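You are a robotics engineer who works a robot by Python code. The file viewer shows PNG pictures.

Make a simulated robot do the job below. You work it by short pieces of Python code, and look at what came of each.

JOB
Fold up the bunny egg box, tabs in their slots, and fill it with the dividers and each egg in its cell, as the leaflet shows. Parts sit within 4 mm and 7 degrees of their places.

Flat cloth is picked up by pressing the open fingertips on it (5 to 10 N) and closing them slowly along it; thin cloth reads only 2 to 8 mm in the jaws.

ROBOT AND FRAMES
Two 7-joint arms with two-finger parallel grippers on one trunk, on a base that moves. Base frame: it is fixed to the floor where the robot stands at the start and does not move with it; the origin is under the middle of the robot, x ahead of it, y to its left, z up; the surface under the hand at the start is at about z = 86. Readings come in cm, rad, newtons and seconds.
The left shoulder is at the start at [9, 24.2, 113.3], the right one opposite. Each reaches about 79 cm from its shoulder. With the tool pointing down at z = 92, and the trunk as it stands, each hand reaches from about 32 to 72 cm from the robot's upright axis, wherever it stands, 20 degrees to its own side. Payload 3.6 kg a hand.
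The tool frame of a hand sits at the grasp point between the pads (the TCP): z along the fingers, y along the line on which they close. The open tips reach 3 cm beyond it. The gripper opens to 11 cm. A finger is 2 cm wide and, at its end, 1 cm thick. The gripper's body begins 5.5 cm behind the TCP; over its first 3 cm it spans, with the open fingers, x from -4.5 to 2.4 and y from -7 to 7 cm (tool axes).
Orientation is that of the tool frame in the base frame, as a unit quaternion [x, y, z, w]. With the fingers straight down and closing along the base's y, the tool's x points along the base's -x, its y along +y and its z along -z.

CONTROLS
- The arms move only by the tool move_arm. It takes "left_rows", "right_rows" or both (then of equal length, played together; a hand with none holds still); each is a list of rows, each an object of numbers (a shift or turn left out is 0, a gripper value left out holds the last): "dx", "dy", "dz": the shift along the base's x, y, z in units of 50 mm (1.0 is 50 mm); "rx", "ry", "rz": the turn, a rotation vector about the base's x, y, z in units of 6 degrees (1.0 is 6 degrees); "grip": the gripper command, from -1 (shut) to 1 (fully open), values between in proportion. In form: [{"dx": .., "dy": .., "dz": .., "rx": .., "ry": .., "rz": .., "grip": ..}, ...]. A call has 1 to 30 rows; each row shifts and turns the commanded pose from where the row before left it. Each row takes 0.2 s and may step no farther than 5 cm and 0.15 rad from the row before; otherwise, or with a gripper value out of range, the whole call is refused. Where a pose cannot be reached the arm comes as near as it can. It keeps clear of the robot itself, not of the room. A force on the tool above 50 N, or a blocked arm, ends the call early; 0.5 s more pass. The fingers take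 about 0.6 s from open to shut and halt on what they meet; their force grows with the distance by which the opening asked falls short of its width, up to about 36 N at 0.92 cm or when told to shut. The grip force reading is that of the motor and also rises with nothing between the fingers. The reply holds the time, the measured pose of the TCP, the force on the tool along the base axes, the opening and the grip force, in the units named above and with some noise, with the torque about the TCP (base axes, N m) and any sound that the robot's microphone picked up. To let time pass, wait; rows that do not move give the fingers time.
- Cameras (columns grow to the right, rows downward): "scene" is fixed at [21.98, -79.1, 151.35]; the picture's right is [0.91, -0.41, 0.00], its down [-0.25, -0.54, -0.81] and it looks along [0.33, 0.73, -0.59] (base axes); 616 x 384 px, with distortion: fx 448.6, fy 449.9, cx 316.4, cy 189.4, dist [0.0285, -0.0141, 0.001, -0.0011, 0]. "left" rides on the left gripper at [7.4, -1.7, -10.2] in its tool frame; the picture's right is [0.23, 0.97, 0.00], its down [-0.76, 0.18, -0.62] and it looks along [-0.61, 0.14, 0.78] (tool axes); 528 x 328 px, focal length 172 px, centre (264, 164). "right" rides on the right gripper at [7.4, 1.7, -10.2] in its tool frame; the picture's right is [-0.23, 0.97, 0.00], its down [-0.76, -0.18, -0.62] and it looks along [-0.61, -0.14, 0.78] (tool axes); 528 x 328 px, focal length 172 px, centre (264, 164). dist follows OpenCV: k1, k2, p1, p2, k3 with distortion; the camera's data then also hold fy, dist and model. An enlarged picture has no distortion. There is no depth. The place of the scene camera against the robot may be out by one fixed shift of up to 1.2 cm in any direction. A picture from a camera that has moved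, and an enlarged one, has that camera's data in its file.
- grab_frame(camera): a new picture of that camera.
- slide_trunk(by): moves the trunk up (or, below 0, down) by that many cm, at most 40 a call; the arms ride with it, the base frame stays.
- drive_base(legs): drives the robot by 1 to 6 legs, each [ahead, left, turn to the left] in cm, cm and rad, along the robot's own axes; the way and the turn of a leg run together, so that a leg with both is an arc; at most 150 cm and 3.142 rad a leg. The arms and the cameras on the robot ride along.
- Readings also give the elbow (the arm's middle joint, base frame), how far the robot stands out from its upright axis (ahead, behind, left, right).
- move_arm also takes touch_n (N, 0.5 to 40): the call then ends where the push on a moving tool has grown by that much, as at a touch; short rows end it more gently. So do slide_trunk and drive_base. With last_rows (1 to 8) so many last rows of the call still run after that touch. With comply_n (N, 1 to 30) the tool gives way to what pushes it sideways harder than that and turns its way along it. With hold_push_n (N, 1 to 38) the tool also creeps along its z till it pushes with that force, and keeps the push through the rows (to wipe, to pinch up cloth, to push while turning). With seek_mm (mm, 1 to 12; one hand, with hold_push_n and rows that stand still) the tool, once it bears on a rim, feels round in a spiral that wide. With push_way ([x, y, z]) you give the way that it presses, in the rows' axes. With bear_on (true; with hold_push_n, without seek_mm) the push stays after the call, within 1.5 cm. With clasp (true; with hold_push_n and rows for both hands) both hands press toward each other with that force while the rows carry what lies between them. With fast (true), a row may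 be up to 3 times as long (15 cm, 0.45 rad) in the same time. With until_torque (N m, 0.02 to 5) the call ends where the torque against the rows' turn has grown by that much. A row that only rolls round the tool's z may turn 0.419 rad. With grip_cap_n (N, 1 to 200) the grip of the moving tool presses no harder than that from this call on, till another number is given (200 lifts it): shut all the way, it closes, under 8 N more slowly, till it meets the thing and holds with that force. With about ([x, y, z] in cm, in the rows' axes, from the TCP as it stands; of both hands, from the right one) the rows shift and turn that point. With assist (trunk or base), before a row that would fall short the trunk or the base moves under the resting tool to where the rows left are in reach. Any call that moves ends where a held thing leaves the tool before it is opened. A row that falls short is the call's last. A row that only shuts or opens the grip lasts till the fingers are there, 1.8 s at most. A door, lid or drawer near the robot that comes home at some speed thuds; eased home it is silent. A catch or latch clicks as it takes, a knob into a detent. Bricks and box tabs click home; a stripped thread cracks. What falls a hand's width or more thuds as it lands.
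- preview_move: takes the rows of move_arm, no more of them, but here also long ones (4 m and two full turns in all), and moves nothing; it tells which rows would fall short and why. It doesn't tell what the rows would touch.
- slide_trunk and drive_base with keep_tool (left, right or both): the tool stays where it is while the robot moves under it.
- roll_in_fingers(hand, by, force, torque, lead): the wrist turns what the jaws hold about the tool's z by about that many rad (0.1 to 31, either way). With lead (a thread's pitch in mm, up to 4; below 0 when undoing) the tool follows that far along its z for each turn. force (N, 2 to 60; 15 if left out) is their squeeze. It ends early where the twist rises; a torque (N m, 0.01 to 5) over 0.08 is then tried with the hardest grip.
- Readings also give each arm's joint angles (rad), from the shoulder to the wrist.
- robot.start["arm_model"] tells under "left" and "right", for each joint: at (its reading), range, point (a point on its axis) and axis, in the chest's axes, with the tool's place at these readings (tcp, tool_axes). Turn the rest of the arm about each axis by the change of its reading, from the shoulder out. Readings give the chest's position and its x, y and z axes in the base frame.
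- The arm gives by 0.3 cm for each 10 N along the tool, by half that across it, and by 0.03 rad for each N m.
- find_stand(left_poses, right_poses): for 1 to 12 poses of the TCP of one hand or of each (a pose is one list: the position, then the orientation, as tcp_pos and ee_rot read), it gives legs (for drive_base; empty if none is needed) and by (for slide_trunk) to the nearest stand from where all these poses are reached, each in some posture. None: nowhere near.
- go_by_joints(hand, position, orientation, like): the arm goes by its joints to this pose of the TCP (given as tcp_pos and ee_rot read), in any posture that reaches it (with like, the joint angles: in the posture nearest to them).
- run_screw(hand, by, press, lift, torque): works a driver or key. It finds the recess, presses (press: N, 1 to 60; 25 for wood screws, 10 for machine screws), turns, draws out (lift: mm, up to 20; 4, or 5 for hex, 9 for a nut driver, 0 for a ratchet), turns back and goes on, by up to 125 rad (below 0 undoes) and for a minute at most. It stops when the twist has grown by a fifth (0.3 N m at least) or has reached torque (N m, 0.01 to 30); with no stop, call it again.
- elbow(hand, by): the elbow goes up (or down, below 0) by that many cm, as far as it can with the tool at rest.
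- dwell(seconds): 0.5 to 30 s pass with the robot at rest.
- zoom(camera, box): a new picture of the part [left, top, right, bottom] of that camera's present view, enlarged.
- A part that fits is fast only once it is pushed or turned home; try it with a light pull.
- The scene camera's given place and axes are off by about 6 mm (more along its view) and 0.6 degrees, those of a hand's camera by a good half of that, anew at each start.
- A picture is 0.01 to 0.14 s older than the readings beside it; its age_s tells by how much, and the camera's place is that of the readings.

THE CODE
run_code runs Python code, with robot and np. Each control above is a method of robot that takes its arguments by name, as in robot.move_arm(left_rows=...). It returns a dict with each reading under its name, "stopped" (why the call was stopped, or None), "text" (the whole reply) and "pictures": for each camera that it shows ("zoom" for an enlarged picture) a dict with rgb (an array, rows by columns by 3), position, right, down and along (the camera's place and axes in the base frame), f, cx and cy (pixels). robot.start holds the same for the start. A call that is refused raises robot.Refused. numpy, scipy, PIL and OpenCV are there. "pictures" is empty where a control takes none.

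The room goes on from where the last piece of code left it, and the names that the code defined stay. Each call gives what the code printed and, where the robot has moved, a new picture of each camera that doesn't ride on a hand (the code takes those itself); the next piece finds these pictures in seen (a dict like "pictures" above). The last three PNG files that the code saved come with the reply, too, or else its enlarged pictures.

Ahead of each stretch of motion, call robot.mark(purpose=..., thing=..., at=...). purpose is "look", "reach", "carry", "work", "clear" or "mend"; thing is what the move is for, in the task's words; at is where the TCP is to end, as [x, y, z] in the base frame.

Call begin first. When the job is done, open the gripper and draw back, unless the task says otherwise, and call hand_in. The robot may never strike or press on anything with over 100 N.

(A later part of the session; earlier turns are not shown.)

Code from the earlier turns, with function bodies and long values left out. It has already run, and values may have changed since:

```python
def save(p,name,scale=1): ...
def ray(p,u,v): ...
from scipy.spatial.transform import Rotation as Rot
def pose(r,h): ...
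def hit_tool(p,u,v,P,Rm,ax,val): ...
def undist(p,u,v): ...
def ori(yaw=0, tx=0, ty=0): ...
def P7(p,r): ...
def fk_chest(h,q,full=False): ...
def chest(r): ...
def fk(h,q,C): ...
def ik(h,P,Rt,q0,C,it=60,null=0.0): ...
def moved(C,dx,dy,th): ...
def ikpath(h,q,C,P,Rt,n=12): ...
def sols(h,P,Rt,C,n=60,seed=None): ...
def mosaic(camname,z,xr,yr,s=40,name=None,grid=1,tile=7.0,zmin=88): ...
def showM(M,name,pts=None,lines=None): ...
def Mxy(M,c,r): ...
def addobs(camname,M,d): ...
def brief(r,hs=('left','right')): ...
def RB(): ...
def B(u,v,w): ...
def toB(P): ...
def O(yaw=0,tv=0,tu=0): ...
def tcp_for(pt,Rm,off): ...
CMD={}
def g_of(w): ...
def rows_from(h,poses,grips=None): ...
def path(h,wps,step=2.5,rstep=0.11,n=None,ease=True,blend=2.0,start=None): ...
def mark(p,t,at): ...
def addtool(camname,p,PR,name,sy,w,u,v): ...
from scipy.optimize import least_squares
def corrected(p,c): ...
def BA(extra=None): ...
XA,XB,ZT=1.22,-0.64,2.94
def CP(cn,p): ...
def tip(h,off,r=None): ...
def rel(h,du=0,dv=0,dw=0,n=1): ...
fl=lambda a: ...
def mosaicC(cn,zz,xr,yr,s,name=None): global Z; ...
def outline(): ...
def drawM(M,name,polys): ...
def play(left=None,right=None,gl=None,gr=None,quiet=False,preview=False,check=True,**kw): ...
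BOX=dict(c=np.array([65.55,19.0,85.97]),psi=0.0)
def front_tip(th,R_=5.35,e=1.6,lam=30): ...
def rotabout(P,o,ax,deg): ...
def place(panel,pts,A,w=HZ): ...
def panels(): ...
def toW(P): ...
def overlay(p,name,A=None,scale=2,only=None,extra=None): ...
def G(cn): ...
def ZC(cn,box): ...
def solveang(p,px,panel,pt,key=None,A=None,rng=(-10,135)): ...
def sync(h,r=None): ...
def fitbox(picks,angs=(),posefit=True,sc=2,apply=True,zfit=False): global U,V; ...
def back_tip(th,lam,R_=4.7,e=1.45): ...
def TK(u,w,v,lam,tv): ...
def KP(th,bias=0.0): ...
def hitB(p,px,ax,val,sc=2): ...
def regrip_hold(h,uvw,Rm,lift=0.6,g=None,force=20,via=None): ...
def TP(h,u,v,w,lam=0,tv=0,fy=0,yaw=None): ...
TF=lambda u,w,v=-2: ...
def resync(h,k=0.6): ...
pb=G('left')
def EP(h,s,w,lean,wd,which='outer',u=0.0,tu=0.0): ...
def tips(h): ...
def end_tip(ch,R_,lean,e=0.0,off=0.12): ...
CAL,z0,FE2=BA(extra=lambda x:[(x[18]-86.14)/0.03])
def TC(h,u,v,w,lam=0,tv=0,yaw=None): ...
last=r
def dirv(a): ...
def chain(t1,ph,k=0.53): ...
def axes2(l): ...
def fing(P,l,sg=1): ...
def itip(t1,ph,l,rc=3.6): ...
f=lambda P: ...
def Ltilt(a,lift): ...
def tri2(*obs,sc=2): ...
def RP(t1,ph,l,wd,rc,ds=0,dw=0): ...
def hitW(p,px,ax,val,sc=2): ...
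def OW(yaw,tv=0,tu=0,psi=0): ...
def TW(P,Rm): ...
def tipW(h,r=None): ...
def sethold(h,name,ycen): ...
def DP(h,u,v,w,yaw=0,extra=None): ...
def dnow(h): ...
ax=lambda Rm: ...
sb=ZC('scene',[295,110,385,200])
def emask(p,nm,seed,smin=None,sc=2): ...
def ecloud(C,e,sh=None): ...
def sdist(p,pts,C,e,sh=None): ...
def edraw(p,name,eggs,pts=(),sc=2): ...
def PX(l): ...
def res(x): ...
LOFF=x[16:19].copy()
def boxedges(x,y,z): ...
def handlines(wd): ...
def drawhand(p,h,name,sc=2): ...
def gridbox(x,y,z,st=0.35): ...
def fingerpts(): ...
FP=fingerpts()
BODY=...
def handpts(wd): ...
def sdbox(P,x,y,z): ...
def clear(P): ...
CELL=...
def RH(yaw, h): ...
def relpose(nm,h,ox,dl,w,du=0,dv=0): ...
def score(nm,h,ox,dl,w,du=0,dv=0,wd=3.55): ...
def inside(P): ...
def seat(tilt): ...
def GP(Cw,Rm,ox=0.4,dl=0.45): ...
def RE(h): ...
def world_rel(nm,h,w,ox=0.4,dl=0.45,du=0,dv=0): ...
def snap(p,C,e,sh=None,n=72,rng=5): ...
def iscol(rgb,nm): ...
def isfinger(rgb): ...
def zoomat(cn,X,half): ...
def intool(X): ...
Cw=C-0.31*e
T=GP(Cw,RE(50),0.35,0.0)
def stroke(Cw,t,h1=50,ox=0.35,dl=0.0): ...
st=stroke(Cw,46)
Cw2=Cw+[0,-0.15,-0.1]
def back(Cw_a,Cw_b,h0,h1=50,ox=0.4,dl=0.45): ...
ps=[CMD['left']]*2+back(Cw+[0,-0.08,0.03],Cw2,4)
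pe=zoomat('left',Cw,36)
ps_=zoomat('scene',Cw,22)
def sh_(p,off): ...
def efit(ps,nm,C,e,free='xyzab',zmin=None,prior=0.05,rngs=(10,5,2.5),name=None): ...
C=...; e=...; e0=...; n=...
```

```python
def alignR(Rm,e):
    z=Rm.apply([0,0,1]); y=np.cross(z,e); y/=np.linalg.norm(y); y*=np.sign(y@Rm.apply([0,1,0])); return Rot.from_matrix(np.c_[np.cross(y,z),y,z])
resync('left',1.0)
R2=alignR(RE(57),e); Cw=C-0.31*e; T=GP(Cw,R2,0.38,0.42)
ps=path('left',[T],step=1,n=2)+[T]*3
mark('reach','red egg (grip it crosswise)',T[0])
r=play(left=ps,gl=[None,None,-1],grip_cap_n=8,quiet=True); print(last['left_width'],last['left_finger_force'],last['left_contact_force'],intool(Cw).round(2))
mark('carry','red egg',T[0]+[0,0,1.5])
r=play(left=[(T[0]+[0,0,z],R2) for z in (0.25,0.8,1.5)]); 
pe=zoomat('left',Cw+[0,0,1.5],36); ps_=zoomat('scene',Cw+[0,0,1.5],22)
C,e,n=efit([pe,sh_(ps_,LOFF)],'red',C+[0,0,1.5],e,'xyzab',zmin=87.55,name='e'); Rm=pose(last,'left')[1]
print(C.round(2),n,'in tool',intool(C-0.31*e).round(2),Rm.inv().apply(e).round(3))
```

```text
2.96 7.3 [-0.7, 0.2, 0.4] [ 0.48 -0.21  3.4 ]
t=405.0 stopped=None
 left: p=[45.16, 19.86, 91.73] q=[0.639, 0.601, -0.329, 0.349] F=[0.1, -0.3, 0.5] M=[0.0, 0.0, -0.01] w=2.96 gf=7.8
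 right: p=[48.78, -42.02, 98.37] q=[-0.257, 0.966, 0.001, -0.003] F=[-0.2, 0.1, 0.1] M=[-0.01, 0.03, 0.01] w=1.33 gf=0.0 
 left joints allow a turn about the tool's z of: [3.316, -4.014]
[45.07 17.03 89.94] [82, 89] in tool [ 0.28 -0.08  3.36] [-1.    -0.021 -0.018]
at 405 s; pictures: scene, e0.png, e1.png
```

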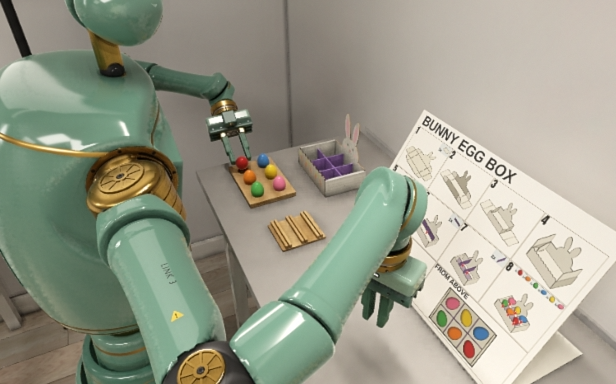

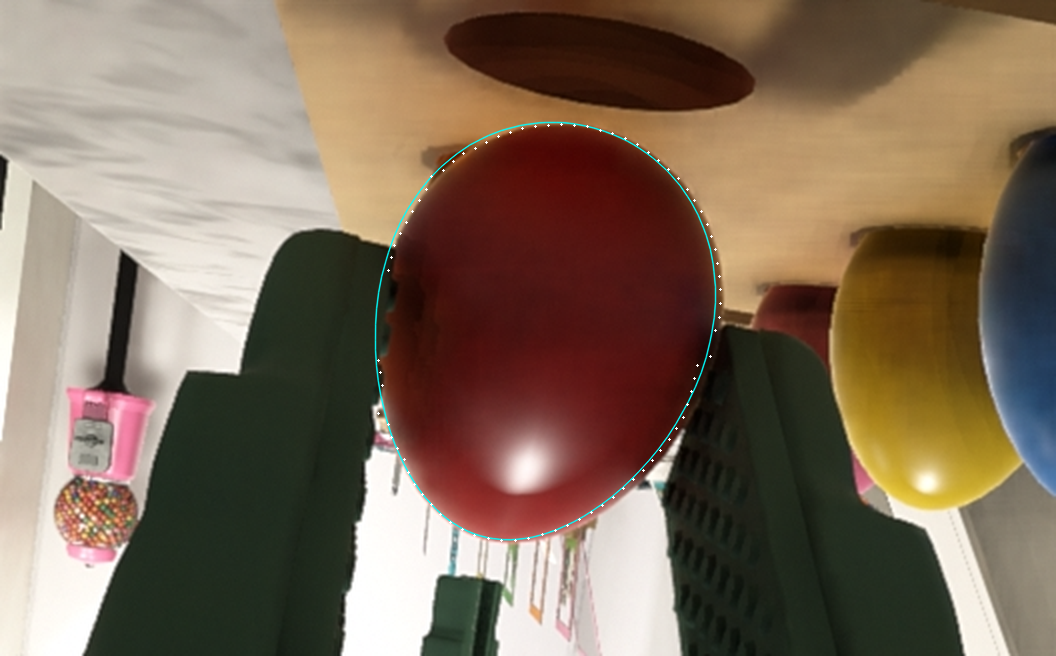

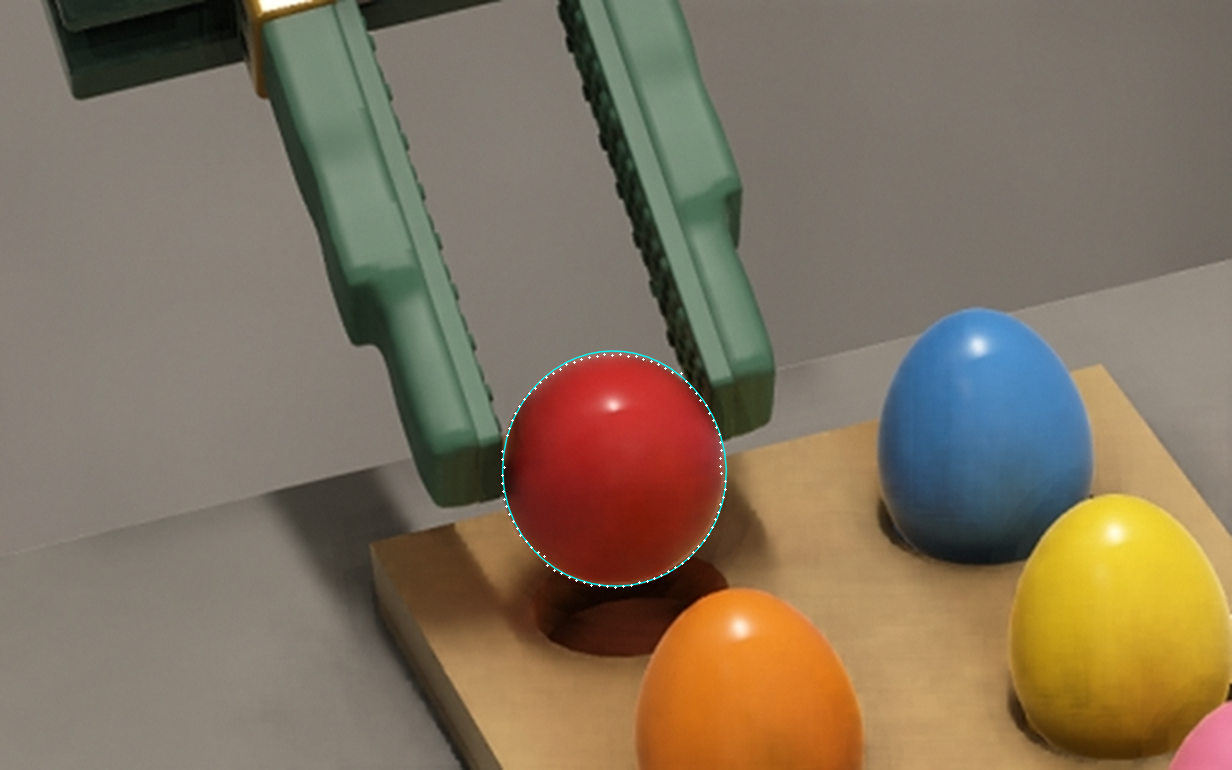

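```python
INH={}
def inhand(nm,C=None,e=None,name=None):
    P,Rm=pose(last,'left')
    if C is None: C=P+Rm.apply(INH['c']); e=Rm.apply(INH['e'])
    pe=zoomat('left',C,36)
    C,e,n=efit([pe],nm,C,e,'xyzab',prior=0.15,rngs=(6,3,2),name=name)
    INH['c']=intool(C); INH['e']=Rm.inv().apply(e); print('in hand',INH['c'].round(2),INH['e'].round(3),n,'width',last['left_width'])
inhand('red',C,e)
def EPOSE(Cworld,Rm): return (np.array(Cworld)-Rm.apply(INH['c']),Rm)
def target(nm,w,du=0,dv=0,el=-5,dyaw=0):
    """hand pose: egg centre over its cell, axis along the diagonal at elevation el"""
    u,v,yaw=CELL[nm]; ei=INH['e']; h=np.degrees(np.arctan2(-ei[2],-ei[0]))-el
    Rm=RB()*RH(yaw+dyaw,h); ew=RB().inv().apply(Rm.apply(ei)); dy=np.degrees(np.arctan2(ew[1],ew[0]))-yaw-dyaw
    Rm=RB()*RH(yaw+dyaw-np.clip(dy,-3,3),h)
    return EPOSE(B(u+du,v+dv,w),Rm),h
def enow():
    P,Rm=pose(last,'left'); e=RB().inv().apply(Rm.apply(INH['e'])); return toB(P+Rm.apply(INH['c'])).round(2),round(np.degrees(np.arctan2(e[1],e[0])),1),round(np.degrees(np.arcsin(e[2])),1)
def clr(T,wd):
    F,Bd=handpts(wd); f=lambda X:{k:round(v,2) for k,v in clear(toB(T[0]+T[1].apply(X))).items()}
    return f(F),round(min(f(Bd).values()),2)
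def carry(nm,h,Tend):
    P,Rm=CMD['left']; C0=P+Rm.apply(INH['c']); u,v,yaw=CELL[nm]; C1=B(u,v,8.3); h0=-np.degrees(np.arccos(-Rm.apply([0,0,1])[2]))
    wp=[]
    for f,z,g in ((0.06,93.3,0.15),(0.35,95.0,0.45),(0.7,95.2,0.8),(0.97,94.3,1.0)):
        X=C0+(C1-C0)*f; X[2]=z; wp.append(EPOSE(X,RB()*RH(-90+(yaw+90)*g,h0+(h-h0)*min(1,g*1.1))))
    return path('left',wp+[Tend],step=2.4,rstep=0.118,blend=2.0)
resync('left',1.0)
T,h=target('red',5.6,0.08,0.08); print(h,clr(T,3.0),clr(target('red',3.5,0.08,0.08)[0],3.4))
ps=carry('red',h,T); print(len(ps),min(min(min(clr(p,3.0)[0].values()),clr(p,3.0)[1]) for p in ps))
T=target('red',6.4,0.08,0.08)[0]; ps=carry('red',h,T)
mark('carry','red egg',target('red',3.5,0.08,0.08)[0][0])
r=play(left=ps); print(enow())
pb=ZC('left',[130,20,430,200]); save(pb,'pb.png',2)
sb=ZC('scene',[295,110,385,200]); save(sb,'sb.png',2)
inhand('red',name='e')
```

```text
in hand [ 0.04 -0.06  3.15] [-0.999 -0.033  0.031] [86] width 2.96
3.219513007367007 ({'div': 2.01, 'front': 0.73, 'end': 1.31, 'bunny': 5.49}, 3.11) ({'div': -0.02, 'front': 0.11, 'end': 0.26, 'bunny': 5.06}, 3.03)
31 0.73
NOT RUN: left hand would fall short: row 5, 6, 7, 8, 9, 10, 11, 12, 13, 14 (row 5: joint 4 at its end (1 is at the shoulder); short by 0.4 cm and 0.035 rad; another posture of the arm reaches the last pose; with assist the robot looks for a place from which the rows are in reach)
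Traceback (most recent call last):
  File "code151", line 32, in <module>
    r=play(left=ps); print(enow())
  File "code33", line 11, in play
    if 'short' in t: print('NOT RUN:',t); raise RuntimeError('short')
                                          ^^^^^^^^^^^^^^^^^^^^^^^^^^^
RuntimeError: short
at 405 s; pictures: scene, 730_zoom.png
```

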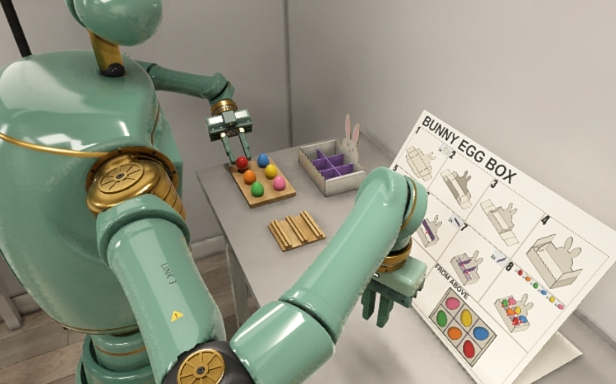

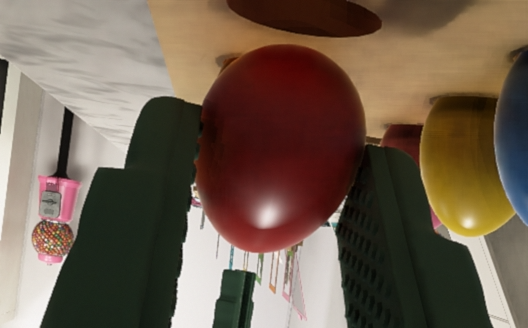

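```python
INH['c']=np.array([0.0,-0.07,3.25])
def leanof(Rm):
    z=-Rm.apply([0,0,1]); a=np.cross([0,0,1],z); s=np.linalg.norm(a); return a/max(s,1e-9)*np.arctan2(s,z[2])
def yawof(Rm):
    R0=Rot.from_rotvec(-leanof(Rm))*Rm*ori(0,0,0).inv(); return np.degrees(R0.as_rotvec()[2])
def mixR(Ra,Rb,gl,gy):
    return Rot.from_rotvec(leanof(Ra)*(1-gl)+leanof(Rb)*gl)*ori(yawof(Ra)*(1-gy)+yawof(Rb)*gy,0,0)
def carry(nm,Tend,step=2.6):
    P,Rm=CMD['left']; C0=P+Rm.apply(INH['c']); C1=Tend[0]+Tend[1].apply(INH['c']); wp=[]
    for f,z,gl,gy in ((0.1,93.2,0.15,0.05),(0.4,94.6,0.5,0.38),(0.72,95.0,0.82,0.75),(0.97,94.0,1.0,0.99)):
        X=C0+(C1-C0)*f; X[2]=z; wp.append(EPOSE(X,mixR(Rm,Tend[1],gl,gy)))
    return path('left',wp+[Tend],step=step,rstep=0.125,blend=2.0)
T,h=target('red',5.9,0.08,0.08); ps=carry('red',T); print(h,len(ps),min(min(min(clr(p,3.0)[0].values()),clr(p,3.0)[1]) for p in ps))
mark('carry','red egg',target('red',3.5,0.08,0.08)[0][0])
r=play(left=ps); print(enow())
pb=ZC('left',[130,20,430,200]); save(pb,'pb.png',2)
sb=ZC('scene',[295,110,385,200]); save(sb,'sb.png',2)
c_,e_=INH['c'].copy(),INH['e'].copy(); inhand('red',name='e')
```

```text
3.219513007367007 29 1.08
t=411.4 stopped=None
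 left: p=[63.27, 3.11, 95.12] q=[-0.393, 0.919, -0.012, -0.026] F=[-0.1, -0.1, -0.7] M=[0.01, 0.01, -0.02] w=2.96 gf=7.8
 right: p=[48.8, -42.03, 98.37] q=[-0.257, 0.966, 0.001, -0.003] F=[-0.1, -0.2, 0.1] M=[0.01, 0.0, 0.01] w=1.33 gf=0.0 
 left joints allow a turn about the tool's z of: [6.109, -1.047]
(array([-2.53, -5.25,  5.91]), np.float64(44.9), np.float64(-5.1))
in hand [0.23 0.01 3.14] [-0.992 -0.127 -0.013] [75] width 2.96
at 411 s; pictures: scene, pb.png, sb.png, e0.png
```

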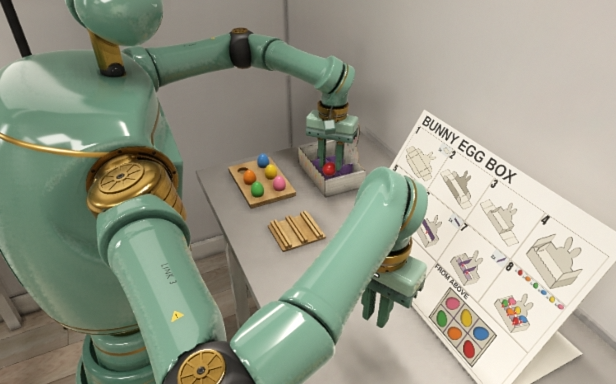

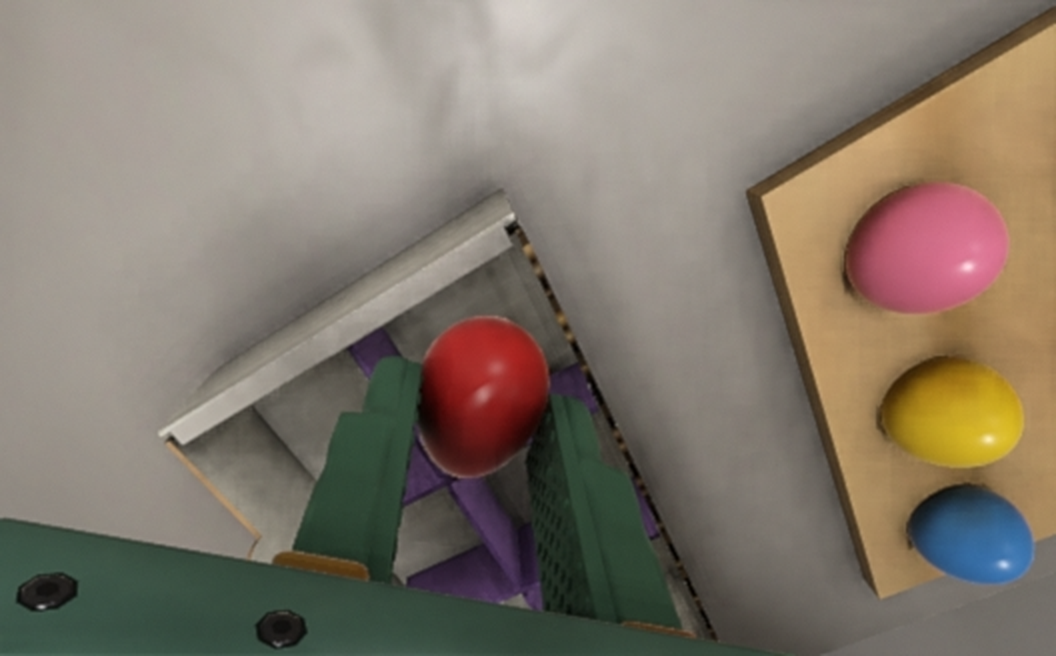

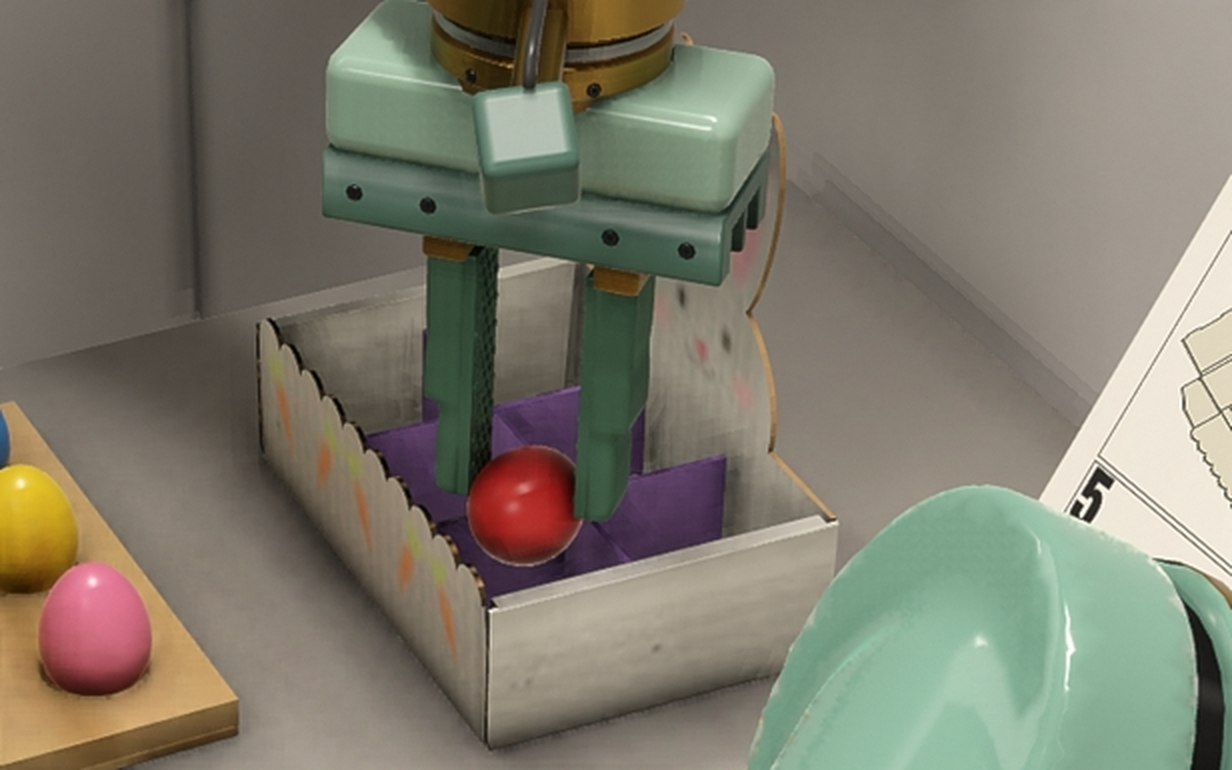

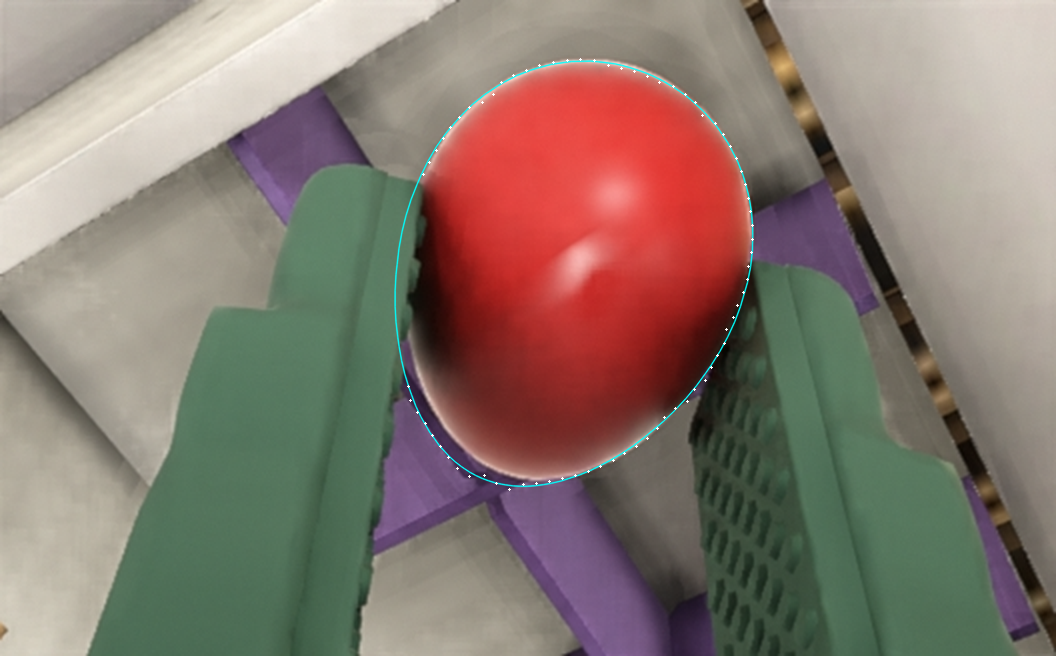

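```python
def mfit(obs,C,e,prior=0.1,fixz=None):
    C0=np.array(C,float); e0=np.array(e,float); b1=np.cross(e0,[0,0,1]); b1/=np.linalg.norm(b1); b2=np.cross(b1,e0)
    un=lambda x:(C0+x[:3],(e0+x[3]*b1+x[4]*b2)/np.linalg.norm(e0+x[3]*b1+x[4]*b2))
    s=least_squares(lambda x:np.concatenate([sdist(p,PX(Q),*un(x)) for p,Q in obs]+[x*prior]+([[(un(x)[0][2]-fixz)*3]] if fixz else [])),np.zeros(5))
    return un(s.x)+(np.abs(s.fun[:sum(len(Q) for p,Q in obs)]).max().round(3),)
P,Rm=pose(last,'left'); pe=zoomat('left',P+Rm.apply(c_),36)
Q=[(585,59),(752,240),(535,480),(450,435),(415,365),(455,125),(715,112),(650,430),(700,385),(510,78),(660,73),(745,175)]
C,e,err=mfit([(pe,Q)],P+Rm.apply(c_),Rm.apply(e_),0.03); print('left only',intool(C).round(2),Rm.inv().apply(e).round(3),err)
Qs=[(525,446),(467,505),(527,565),(483,463),(483,547),(567,548),(565,462)]
C2,e2,err=mfit([(pe,Q),(sb,Qs)],C,e,0.03); print('both',intool(C2).round(2),Rm.inv().apply(e2).round(3),err,toB(C2).round(2))
INH['c']=(intool(C)+c_)/2; INH['e']=Rm.inv().apply(e)
for nm,px,w in [('R front out',(516,217),4.7),('R back out',(160,434),4.7),('strip in front',(512,245),4.75),('strip in back',(183,445),4.75),('L div end',(349,349),3.77),('s1 front',(597,409),3.77),('cross',(452,483),3.77),('scallop',(565,322),5.35),('scallop2',(668,540),5.35),('s2 front',(655,538),3.77)]:
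    print(nm,hitB(pb,px,2,w).round(2))
print(enow())
```

```text
left only [0.2  0.09 3.34] [-0.997 -0.072  0.   ] 0.031
both [0.2  0.09 3.35] [-0.998 -0.026  0.063] 0.098 [-2.79 -5.29  5.82]
R front out [-5.49 -8.35  4.7 ]
R back out [ 5.48 -8.39  4.7 ]
strip in front [-5.15 -7.88  4.75]
strip in back [ 5.15 -7.84  4.75]
L div end [-0.11 -7.55  3.77]
s1 front [-5.22 -2.58  3.77]
cross [-0.34 -2.52  3.77]
scallop [-5.48 -5.88  5.35]
scallop2 [-5.45  1.62  5.35]
s2 front [-5.08  2.71  3.77]
(array([-2.66, -5.27,  5.87]), np.float64(42.6), np.float64(-3.3))
at 411 s; pictures: 741_zoom.png
```

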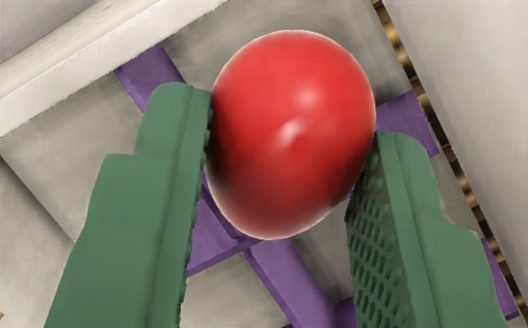

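```python
print(CAL)
P,Rm=pose(last,'left')
for i in range(4):
    p=robot.grab_frame(camera='left')['pictures']['left']; print(Rm.inv().apply(np.array(p['position'])-P).round(3),Rm.inv().apply(p['along']).round(4),Rm.inv().apply(p['right']).round(4),p['f'],p['cx'],p['cy'])
for box in ([210,100,325,172],[211,101,326,173],[130,20,430,200]):
    p=robot.zoom(camera='left',box=box)['pictures']['zoom']; print(box,Rm.inv().apply(np.array(p['position'])-P).round(3),Rm.inv().apply(p['along']).round(4),Rm.inv().apply(p['right']).round(4),p['f'],p['cx'],p['cy'])
```

```text
{'scene': array([ 0.33038599, -0.69802593,  0.57297   ,  0.00576401, -0.00188282,
       -0.00320161]), 'left': array([-0.16691082,  0.22947364,  0.16507414, -0.00075459,  0.00369519,
       -0.0107951 ]), 'right': array([ 0.17490688, -0.06652212,  0.0694571 , -0.00834093, -0.00469789,
        0.00764248])}
[  7.378  -1.659 -10.142] [-0.6063  0.1443  0.782 ] [ 0.2259  0.9743 -0.0047] 171.7 264.0 164.0
[  7.378  -1.659 -10.142] [-0.6063  0.1443  0.782 ] [ 0.2259  0.9743 -0.0047] 171.7 264.0 164.0
[  7.378  -1.659 -10.142] [-0.6063  0.1443  0.782 ] [ 0.2259  0.9743 -0.0047] 171.7 264.0 164.0
[  7.378  -1.659 -10.142] [-0.6063  0.1443  0.782 ] [ 0.2259  0.9743 -0.0047] 171.7 264.0 164.0
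[210, 100, 325, 172] [  7.378  -1.659 -10.142] [-0.6063  0.1443  0.782 ] [ 0.2259  0.9743 -0.0047] 782.1 248.1 291.6
[211, 101, 326, 173] [  7.378  -1.659 -10.142] [-0.6063  0.1443  0.782 ] [ 0.2259  0.9743 -0.0047] 782.1 243.5 287.0
[130, 20, 430, 200] [  7.378  -1.659 -10.142] [-0.6063  0.1443  0.782 ] [ 0.2259  0.9743 -0.0047] 302.2 235.8 259.0
at 411 s; pictures: 746_zoom.png, 747_zoom.png, 748_zoom.png
```

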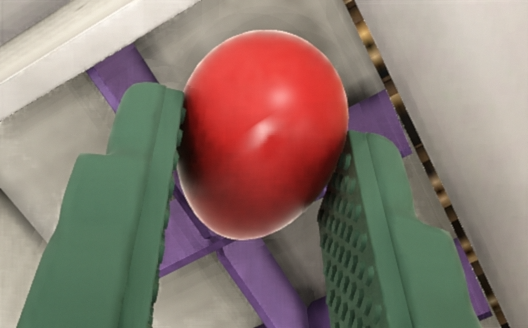

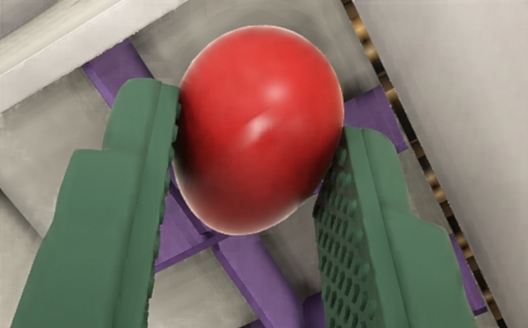

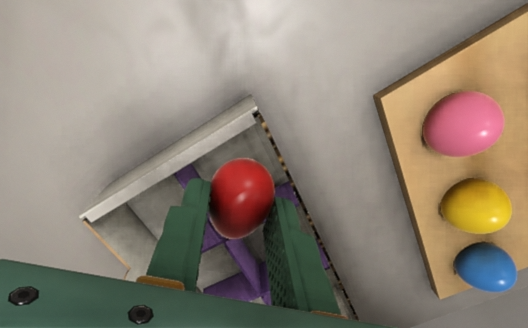

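```python
def tooltip(p,px):
    P,Rm=pose(last,'left'); o,d=ray(p,(px[0]+.5)/2-.5,(px[1]+.5)/2-.5); o=Rm.inv().apply(o-P); d=Rm.inv().apply(d); return (o+d*(ZT-o[2])/d[2]).round(2)
print(tooltip(pe,(424,181)),tooltip(pe,(755,262)),pe['cx'],pe['cy'],pe['f'])
print(Rm.inv().apply(pe['position']-P).round(3),Rm.inv().apply(pe['along']).round(4),Rm.inv().apply(pe['right']).round(4))
save(pe,'e0.png',2)
```

```text
[ 1.09 -1.46  2.94] [1.03 1.65 2.94] 275.4 291.6 782.1
[  7.065  -1.757 -10.155] [-0.6061  0.1481  0.7815] [ 2.364e-01  9.717e-01 -8.000e-04]
at 411 s; pictures: e0.png
```

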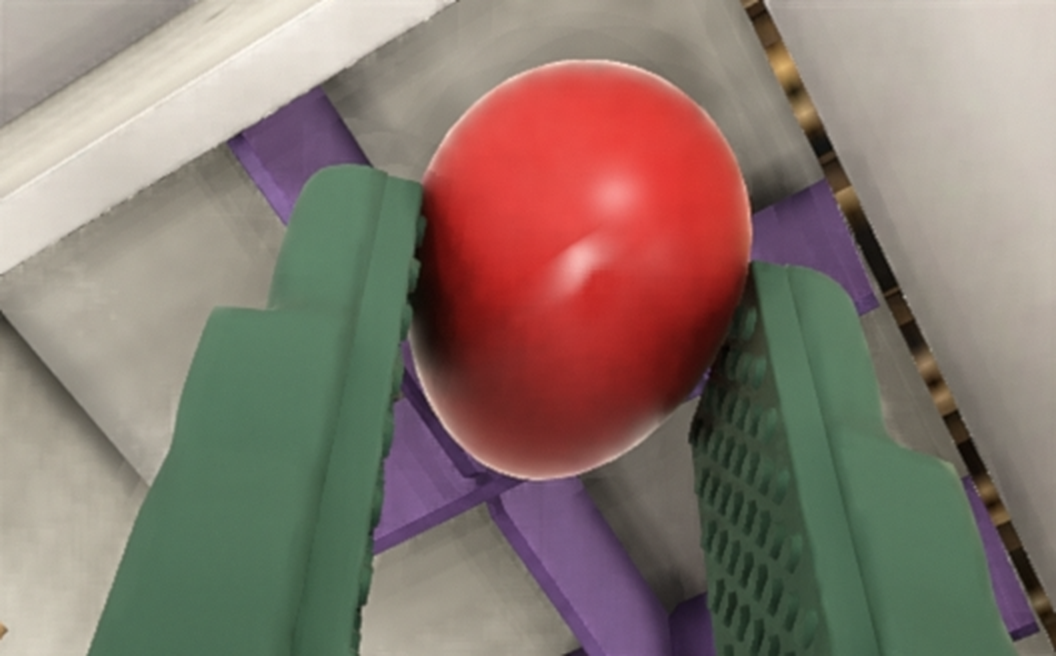

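```python
P,Rm=pose(last,'left'); MT=(Rm.inv().apply(pe['position']-P),Rm.inv()*Rot.from_matrix(np.c_[pe['right'],pe['down'],pe['along']]))
def fresh(p=None):
    """left hand's pose from its camera's place; also rebases the commanded pose"""
    p=p or G('left'); Rh=Rot.from_matrix(np.c_[p['right'],p['down'],p['along']])*MT[1].inv(); Ph=p['position']-Rh.apply(MT[0])
    last['left_tcp_pos']=list(Ph); last['left_ee_rot']=list(Rh.as_quat()); CMD['left']=(Ph,Rh)
FO=np.array([0.11,0.095,0])
def handpts(wd): return np.vstack([FP+[0,wd/2,0],FP*[1,-1,1]-[0,wd/2,0]])+FO+[0.03,0,0],BODY+FO
def GP(Cw,Rm,ox=0.4,dl=0.45): return (np.array(Cw)-Rm.apply(FO+[ox,0,2.94+dl]),Rm)
INH['c']=np.array([0.2,0.09,3.34]); INH['e']=np.array([-0.999,-0.04,0.03]); INH['e']/=np.linalg.norm(INH['e'])
fresh(); print(enow())
for w in (3.4,3.5,3.6):
    T,h=target('red',w,0.06,0.08); print(w,round(h,1),clr(T,2.96)[0],clr(T,3.45))
T,h=target('red',3.5,0.08,0.08)
ps=path('left',[target('red',5.2,0.1,0.08)[0],T],step=0.55,blend=0.4)
r=play(left=ps,touch_n=2.5)
pb=ZC('left',[130,20,430,200]); save(pb,'pb.png',2); fresh(pb); print(enow(),clr(CMD['left'],2.96)[0],clr(CMD['left'],3.45))
sb=ZC('scene',[305,140,365,195]); save(sb,'sb.png',2)
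```

```text
(array([-2.79, -5.29,  5.83]), np.float64(44.4), np.float64(-5.0))
3.4 3.3 {'div': 0.1, 'front': 0.3, 'end': 0.41, 'bunny': 5.19} ({'div': 0.07, 'front': 0.12, 'end': 0.24, 'bunny': 5.01}, 2.98)
3.5 3.3 {'div': 0.19, 'front': 0.3, 'end': 0.41, 'bunny': 5.21} ({'div': 0.11, 'front': 0.12, 'end': 0.24, 'bunny': 5.04}, 2.99)
3.6 3.3 {'div': 0.28, 'front': 0.3, 'end': 0.41, 'bunny': 5.24} ({'div': 0.19, 'front': 0.12, 'end': 0.24, 'bunny': 5.07}, 2.99)
t=413.1 stopped=None
 left: p=[63.23, 3.28, 92.71] q=[-0.396, 0.918, -0.01, -0.026] F=[0.1, -1.5, 1.6] M=[-0.02, -0.05, -0.01] w=2.96 gf=8.2
 right: p=[48.79, -42.04, 98.37] q=[-0.257, 0.966, 0.001, -0.003] F=[-0.1, 0.2, -0.2] M=[0.02, 0.02, -0.01] w=1.33 gf=0.2 
 left joints allow a turn about the tool's z of: [6.109, -1.047]
(array([-2.62, -5.23,  3.63]), np.float64(45.0), np.float64(-4.9)) {'div': 0.32, 'front': 0.32, 'end': 0.38, 'bunny': 5.24} ({'div': 0.23, 'front': 0.14, 'end': 0.22, 'bunny': 5.07}, 3.01)
at 413 s; pictures: scene, pb.png, sb.png
```

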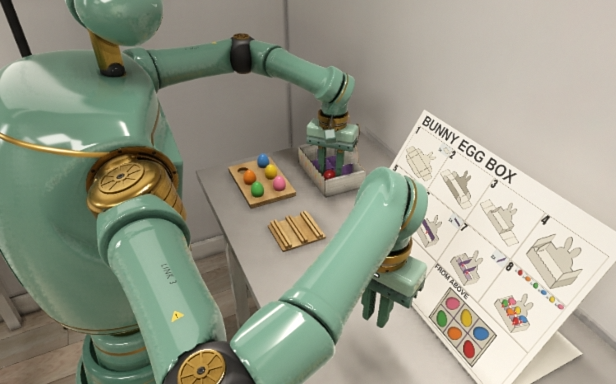

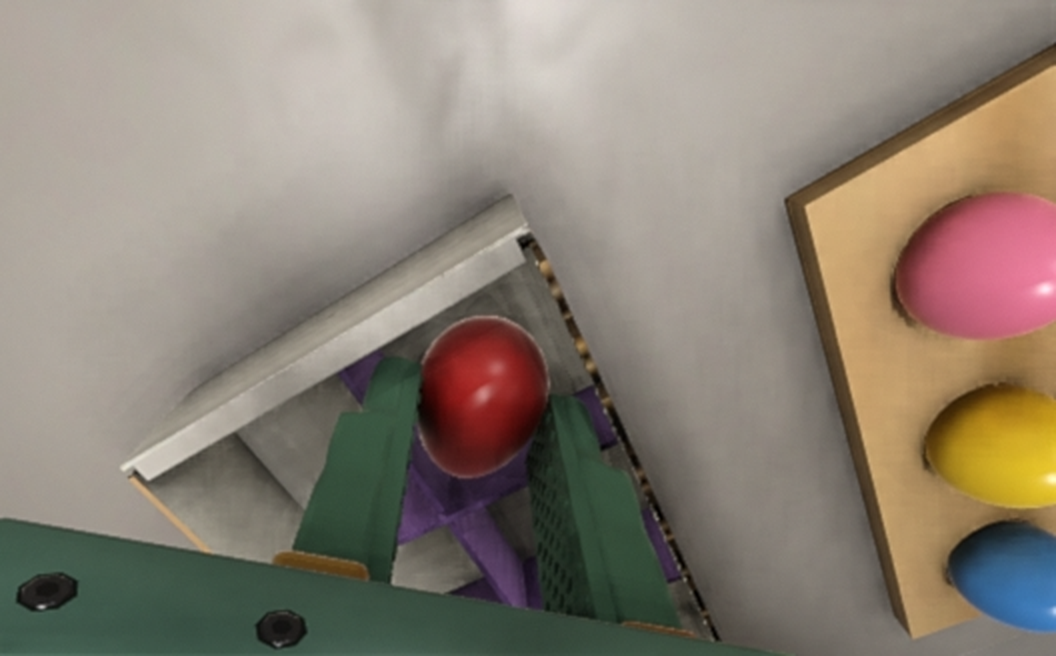

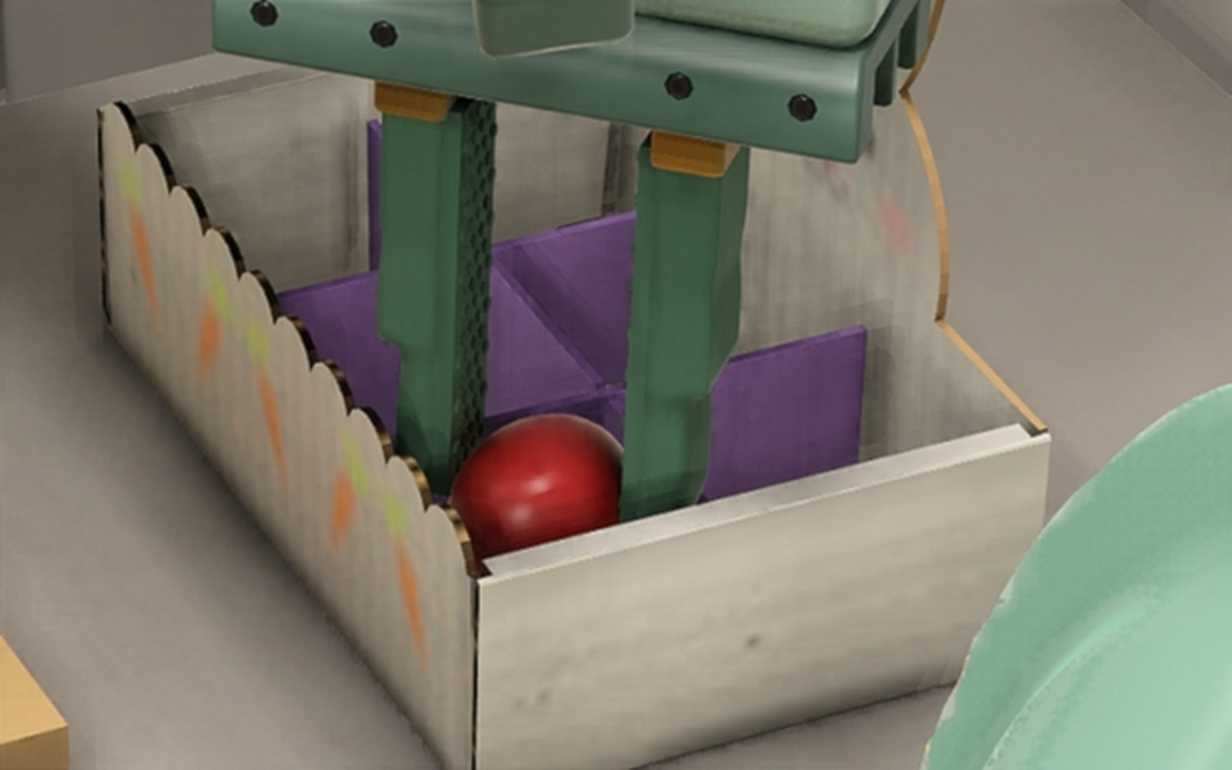

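```python
for nm,px,w in [('R front out',(530,231),4.7),('R back out',(122,467),4.7),('strip in front',(525,261),4.75),('strip in back',(148,480),4.75),('L div end',(340,373),3.77),('s1 front',(618,445),3.77),('cross',(445,521),3.77),('scallop',(583,345),5.35)]:
    print(nm,hitB(pb,px,2,w).round(2))
for w in (3.0,2.8,2.6,2.4):
    T,h=target('red',w,-0.03,0.0); print(w,clr(T,2.96)[0],clr(T,3.3)[0])
```

```text
R front out [-5.44 -8.34  4.7 ]
R back out [ 5.54 -8.44  4.7 ]
strip in front [-5.12 -7.91  4.75]
strip in back [ 5.23 -7.87  4.75]
L div end [-0.15 -7.57  3.77]
s1 front [-5.21 -2.5   3.77]
cross [-0.12 -2.62  3.77]
scallop [-5.45 -6.01  5.35]
3.0 {'div': -0.02, 'front': 0.21, 'end': 0.33, 'bunny': 5.19} {'div': -0.09, 'front': 0.09, 'end': 0.21, 'bunny': 5.06}
2.8 {'div': -0.05, 'front': 0.21, 'end': 0.33, 'bunny': 5.15} {'div': -0.11, 'front': 0.09, 'end': 0.21, 'bunny': 5.03}
2.6 {'div': -0.05, 'front': 0.09, 'end': 0.33, 'bunny': 5.13} {'div': -0.11, 'front': 0.08, 'end': 0.21, 'bunny': 5.0}
2.4 {'div': -0.06, 'front': -0.03, 'end': 0.33, 'bunny': 5.11} {'div': -0.11, 'front': -0.08, 'end': 0.21, 'bunny': 4.99}
at 413 s; pictures: none, as the robot has not moved
```

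```python
P,Rm=CMD['left']; T=(P+RB().apply([-0.03,-0.02,-0.18]),Rm)
r=play(left=[T,T],quiet=True)
mark('clear','red egg (let go)',T[0]+[0,0,3])
r=play(left=[T]*2+[(T[0]+[0,0,z],Rm) for z in (0.05,0.5,1.4,2.4,3.0)],gl=g_of(3.42))
pb=ZC('left',[130,20,430,200]); save(pb,'pb.png',2); fresh(pb)
pe=zoomat('left',B(-2.7,-5.28,1.75),36); save(pe,'e0.png',2)
sb=ZC('scene',[305,140,365,195]); save(sb,'sb.png',2)
```

```text
t=416.4 stopped=None
 left: p=[63.4, 3.08, 95.43] q=[-0.397, 0.917, -0.01, -0.027] F=[0.5, -0.2, -0.1] M=[-0.01, 0.04, 0.0] w=3.44 gf=0.1
 right: p=[48.8, -42.04, 98.36] q=[-0.257, 0.966, 0.001, -0.003] F=[0.3, -0.2, -0.2] M=[-0.01, -0.02, 0.01] w=1.33 gf=0.0 
 left joints allow a turn about the tool's z of: [6.109, -1.047]
at 416 s; pictures: scene, pb.png, e0.png, sb.png
```

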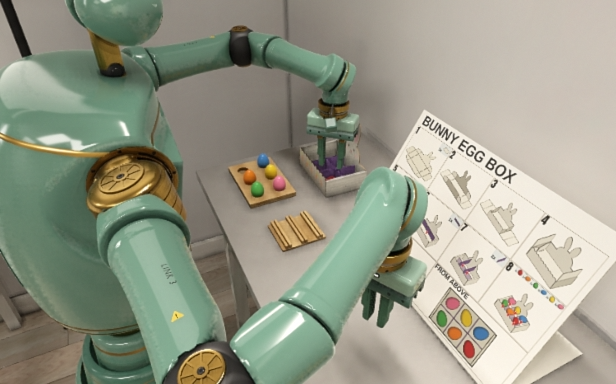

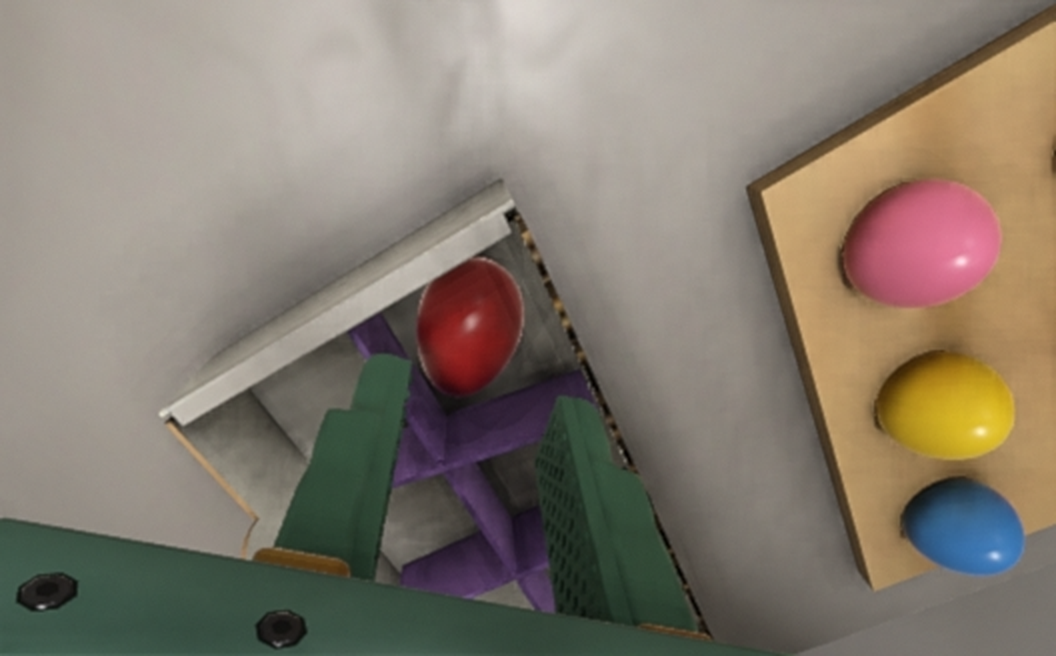

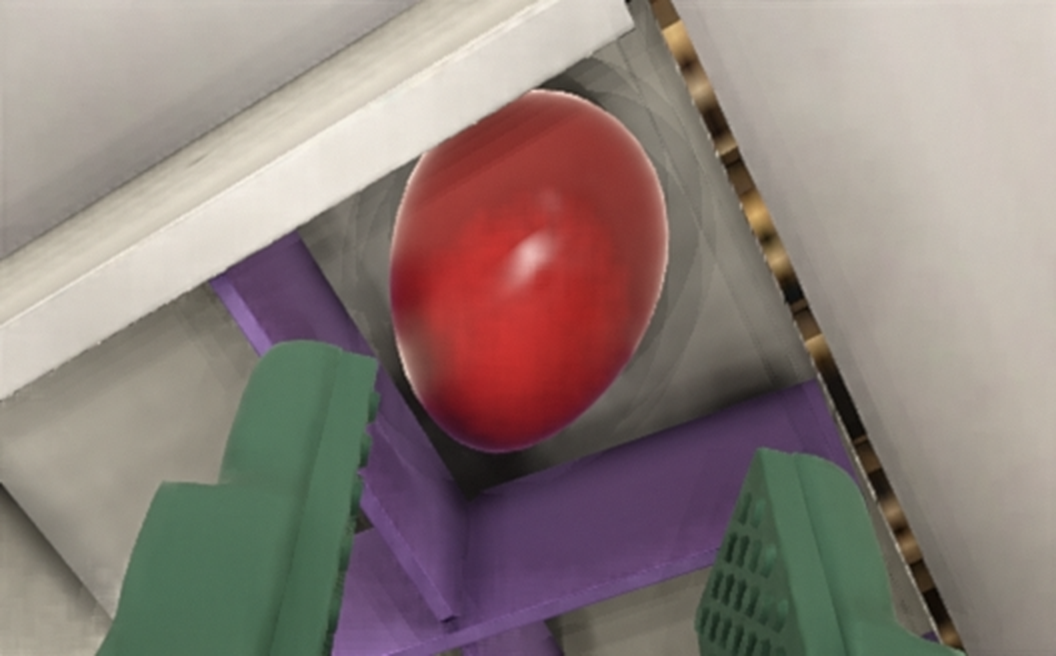

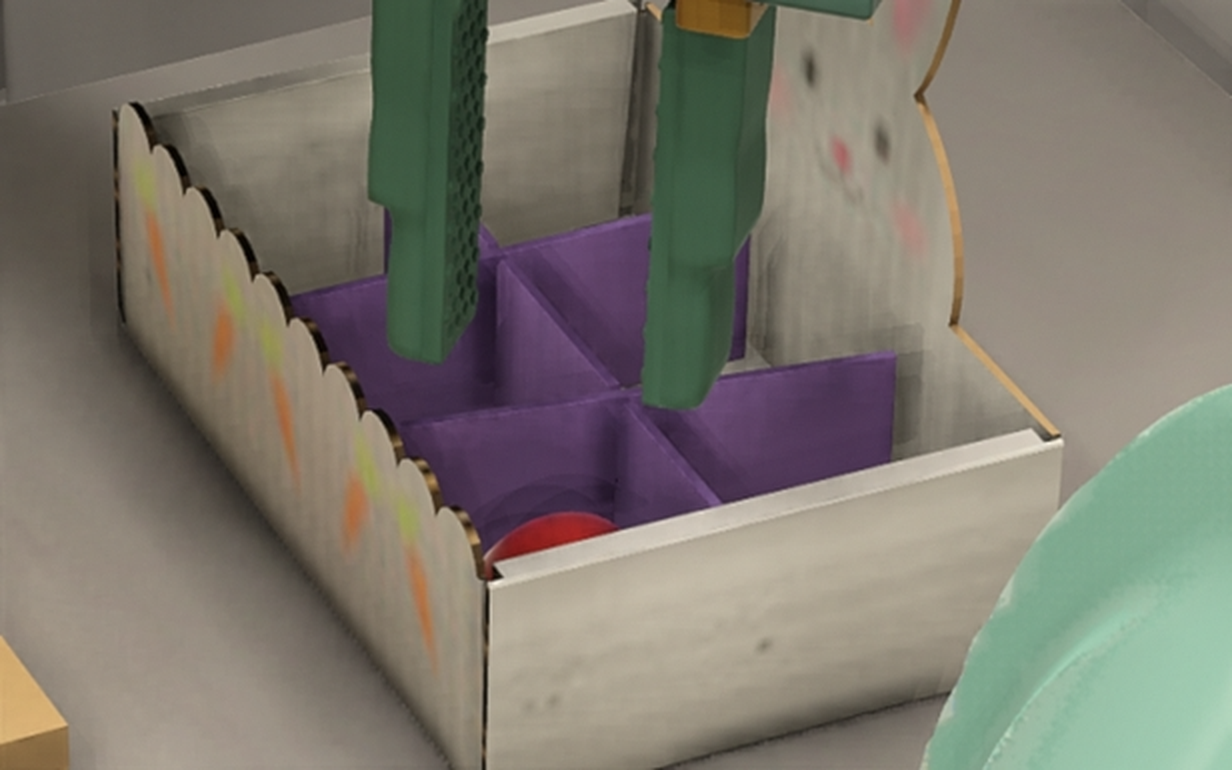

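```python
picks=[(pb,(514,203),'R1',(-5.42,-13.1),0.0),(pb,(159,414),'R1',(5.42,-13.1),0.0),(pb,(502,181),'B',(-5.42,-8.6),0.0)]
fitbox(picks,apply=False)
pks=[(sb,(488,585),'R1',(-5.42,-13.1),0.0),(sb,(1061,441),'R1',(5.42,-13.1),0.0),(sb,(113,112),'L1',(-5.42,13.1),0.0),(sb,(120,322),'B',(-5.42,8.6),0.0)]
fitbox(pks,apply=False)
for nm,px in [('s1 back',(893,354)),('s1 front',(402,425)),('cross R',(622,393)),('cross L',(501,254)),('s2 front',(293,299)),('s2 mid',(648,217)),('L right',(718,503))]: print('scene',nm,hitB(sb,px,2,3.77).round(2))
for nm,px,w in [('strip in front',(510,232),4.75),('strip in back',(181,425),4.75),('L div end',(350,335),3.77),('s1 front',(600,408),3.77),('s1 mid',(395,485),3.77),('cross',(445,465),3.77),('cross L',(519,575),3.77),('s2',(545,567),3.77)]:
    print(nm,hitB(pb,px,2,w).round(2))
Q=[(540,89),(600,107),(650,165),(668,245),(645,335),(590,410),(500,452),(440,425),(402,360),(390,280),(402,195),(420,155)]
C,e,err=mfit([(pe,Q)],B(-2.6,-5.3,1.75),RB().apply([.707,.707,-0.1]),0.02,fixz=85.97+1.75); eb=RB().inv().apply(e); print('egg',toB(C).round(2),np.degrees(np.arctan2(eb[1],eb[0])).round(1),np.degrees(np.arcsin(eb[2])).round(1),err)
```

```text
box [65.91  8.1 ] -1.17 {} err [0.07 0.09 0.02]
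box [66.01  8.12] -0.66 {} err [0.11 0.09 0.08 0.12]
scene s1 back [ 5.03 -3.67  3.77]
scene s1 front [-4.01 -2.21  3.77]
scene cross R [ 0.01 -2.85  3.77]
scene cross L [-0.01  2.24  3.77]
scene s2 front [-4.13  2.37  3.77]
scene s2 mid [3.04 2.32 3.77]
scene L right [ 0.02 -6.66  3.77]
strip in front [-5.09 -8.12  4.75]
strip in back [ 5.22 -8.19  4.75]
L div end [-0.07 -7.77  3.77]
s1 front [-5.23 -2.38  3.77]
s1 mid [ 1.52 -3.1   3.77]
cross [-0.25 -2.95  3.77]
cross L [-0.25  2.26  3.77]
s2 [-1.22  2.38  3.77]
egg [-2.62 -5.69  1.75] 47.0 1.0 0.022
at 416 s; pictures: none, as the robot has not moved
```

```python
BOX['c']=BOX['c']+np.array([0.12,-0.28,0]); BOX['psi']=-0.7; U=RB().apply([1,0,0]); V=RB().apply([0,1,0])
for nm,px,w in [('strip in front',(510,232),4.75),('strip in back',(181,425),4.75),('L div end',(350,335),3.77),('s1 front',(600,408),3.77),('cross',(445,465),3.77),('cross L',(519,575),3.77)]:
    print(nm,hitB(pb,px,2,w).round(2))
def TL(u,v,w,yaw=0):
    Rm=O(yaw); return (B(u,v,w)-Rm.apply(FO+[0,0,2.94]),Rm)
ps=path('left',[TL(-3.6,-2.3,6.4,4),TL(-3.6,-2.15,5.0)],step=1.5,rstep=0.13,blend=1.0)
mark('mend','right short divider (square it)',TL(-3.6,-2.6,3.1)[0])
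r=play(left=ps,gl=g_of(1.4))
pb=ZC('left',[170,40,370,190]); save(pb,'pb.png',2); fresh(pb); print(toB(CMD['left'][0]+CMD['left'][1].apply(FO+[0,0,2.94])).round(2))
```

```text
strip in front [-5.18 -7.87  4.75]
strip in back [ 5.14 -7.89  4.75]
L div end [-0.16 -7.49  3.77]
s1 front [-5.34 -2.12  3.77]
cross [-0.36 -2.68  3.77]
cross L [-0.38  2.53  3.77]
t=419.0 stopped=None
 left: p=[62.43, 5.84, 93.92] q=[0.009, 1.0, 0.002, -0.002] F=[-0.8, 0.6, -0.6] M=[0.02, 0.03, 0.02] w=1.47 gf=0.1
 right: p=[48.8, -42.03, 98.36] q=[-0.257, 0.966, 0.001, -0.003] F=[-0.7, 0.7, 0.1] M=[-0.01, -0.02, 0.01] w=1.33 gf=0.0 
 left joints allow a turn about the tool's z of: [5.411, -1.92]
[-3.66 -2.03  5.08]
at 419 s; pictures: scene, pb.png
```

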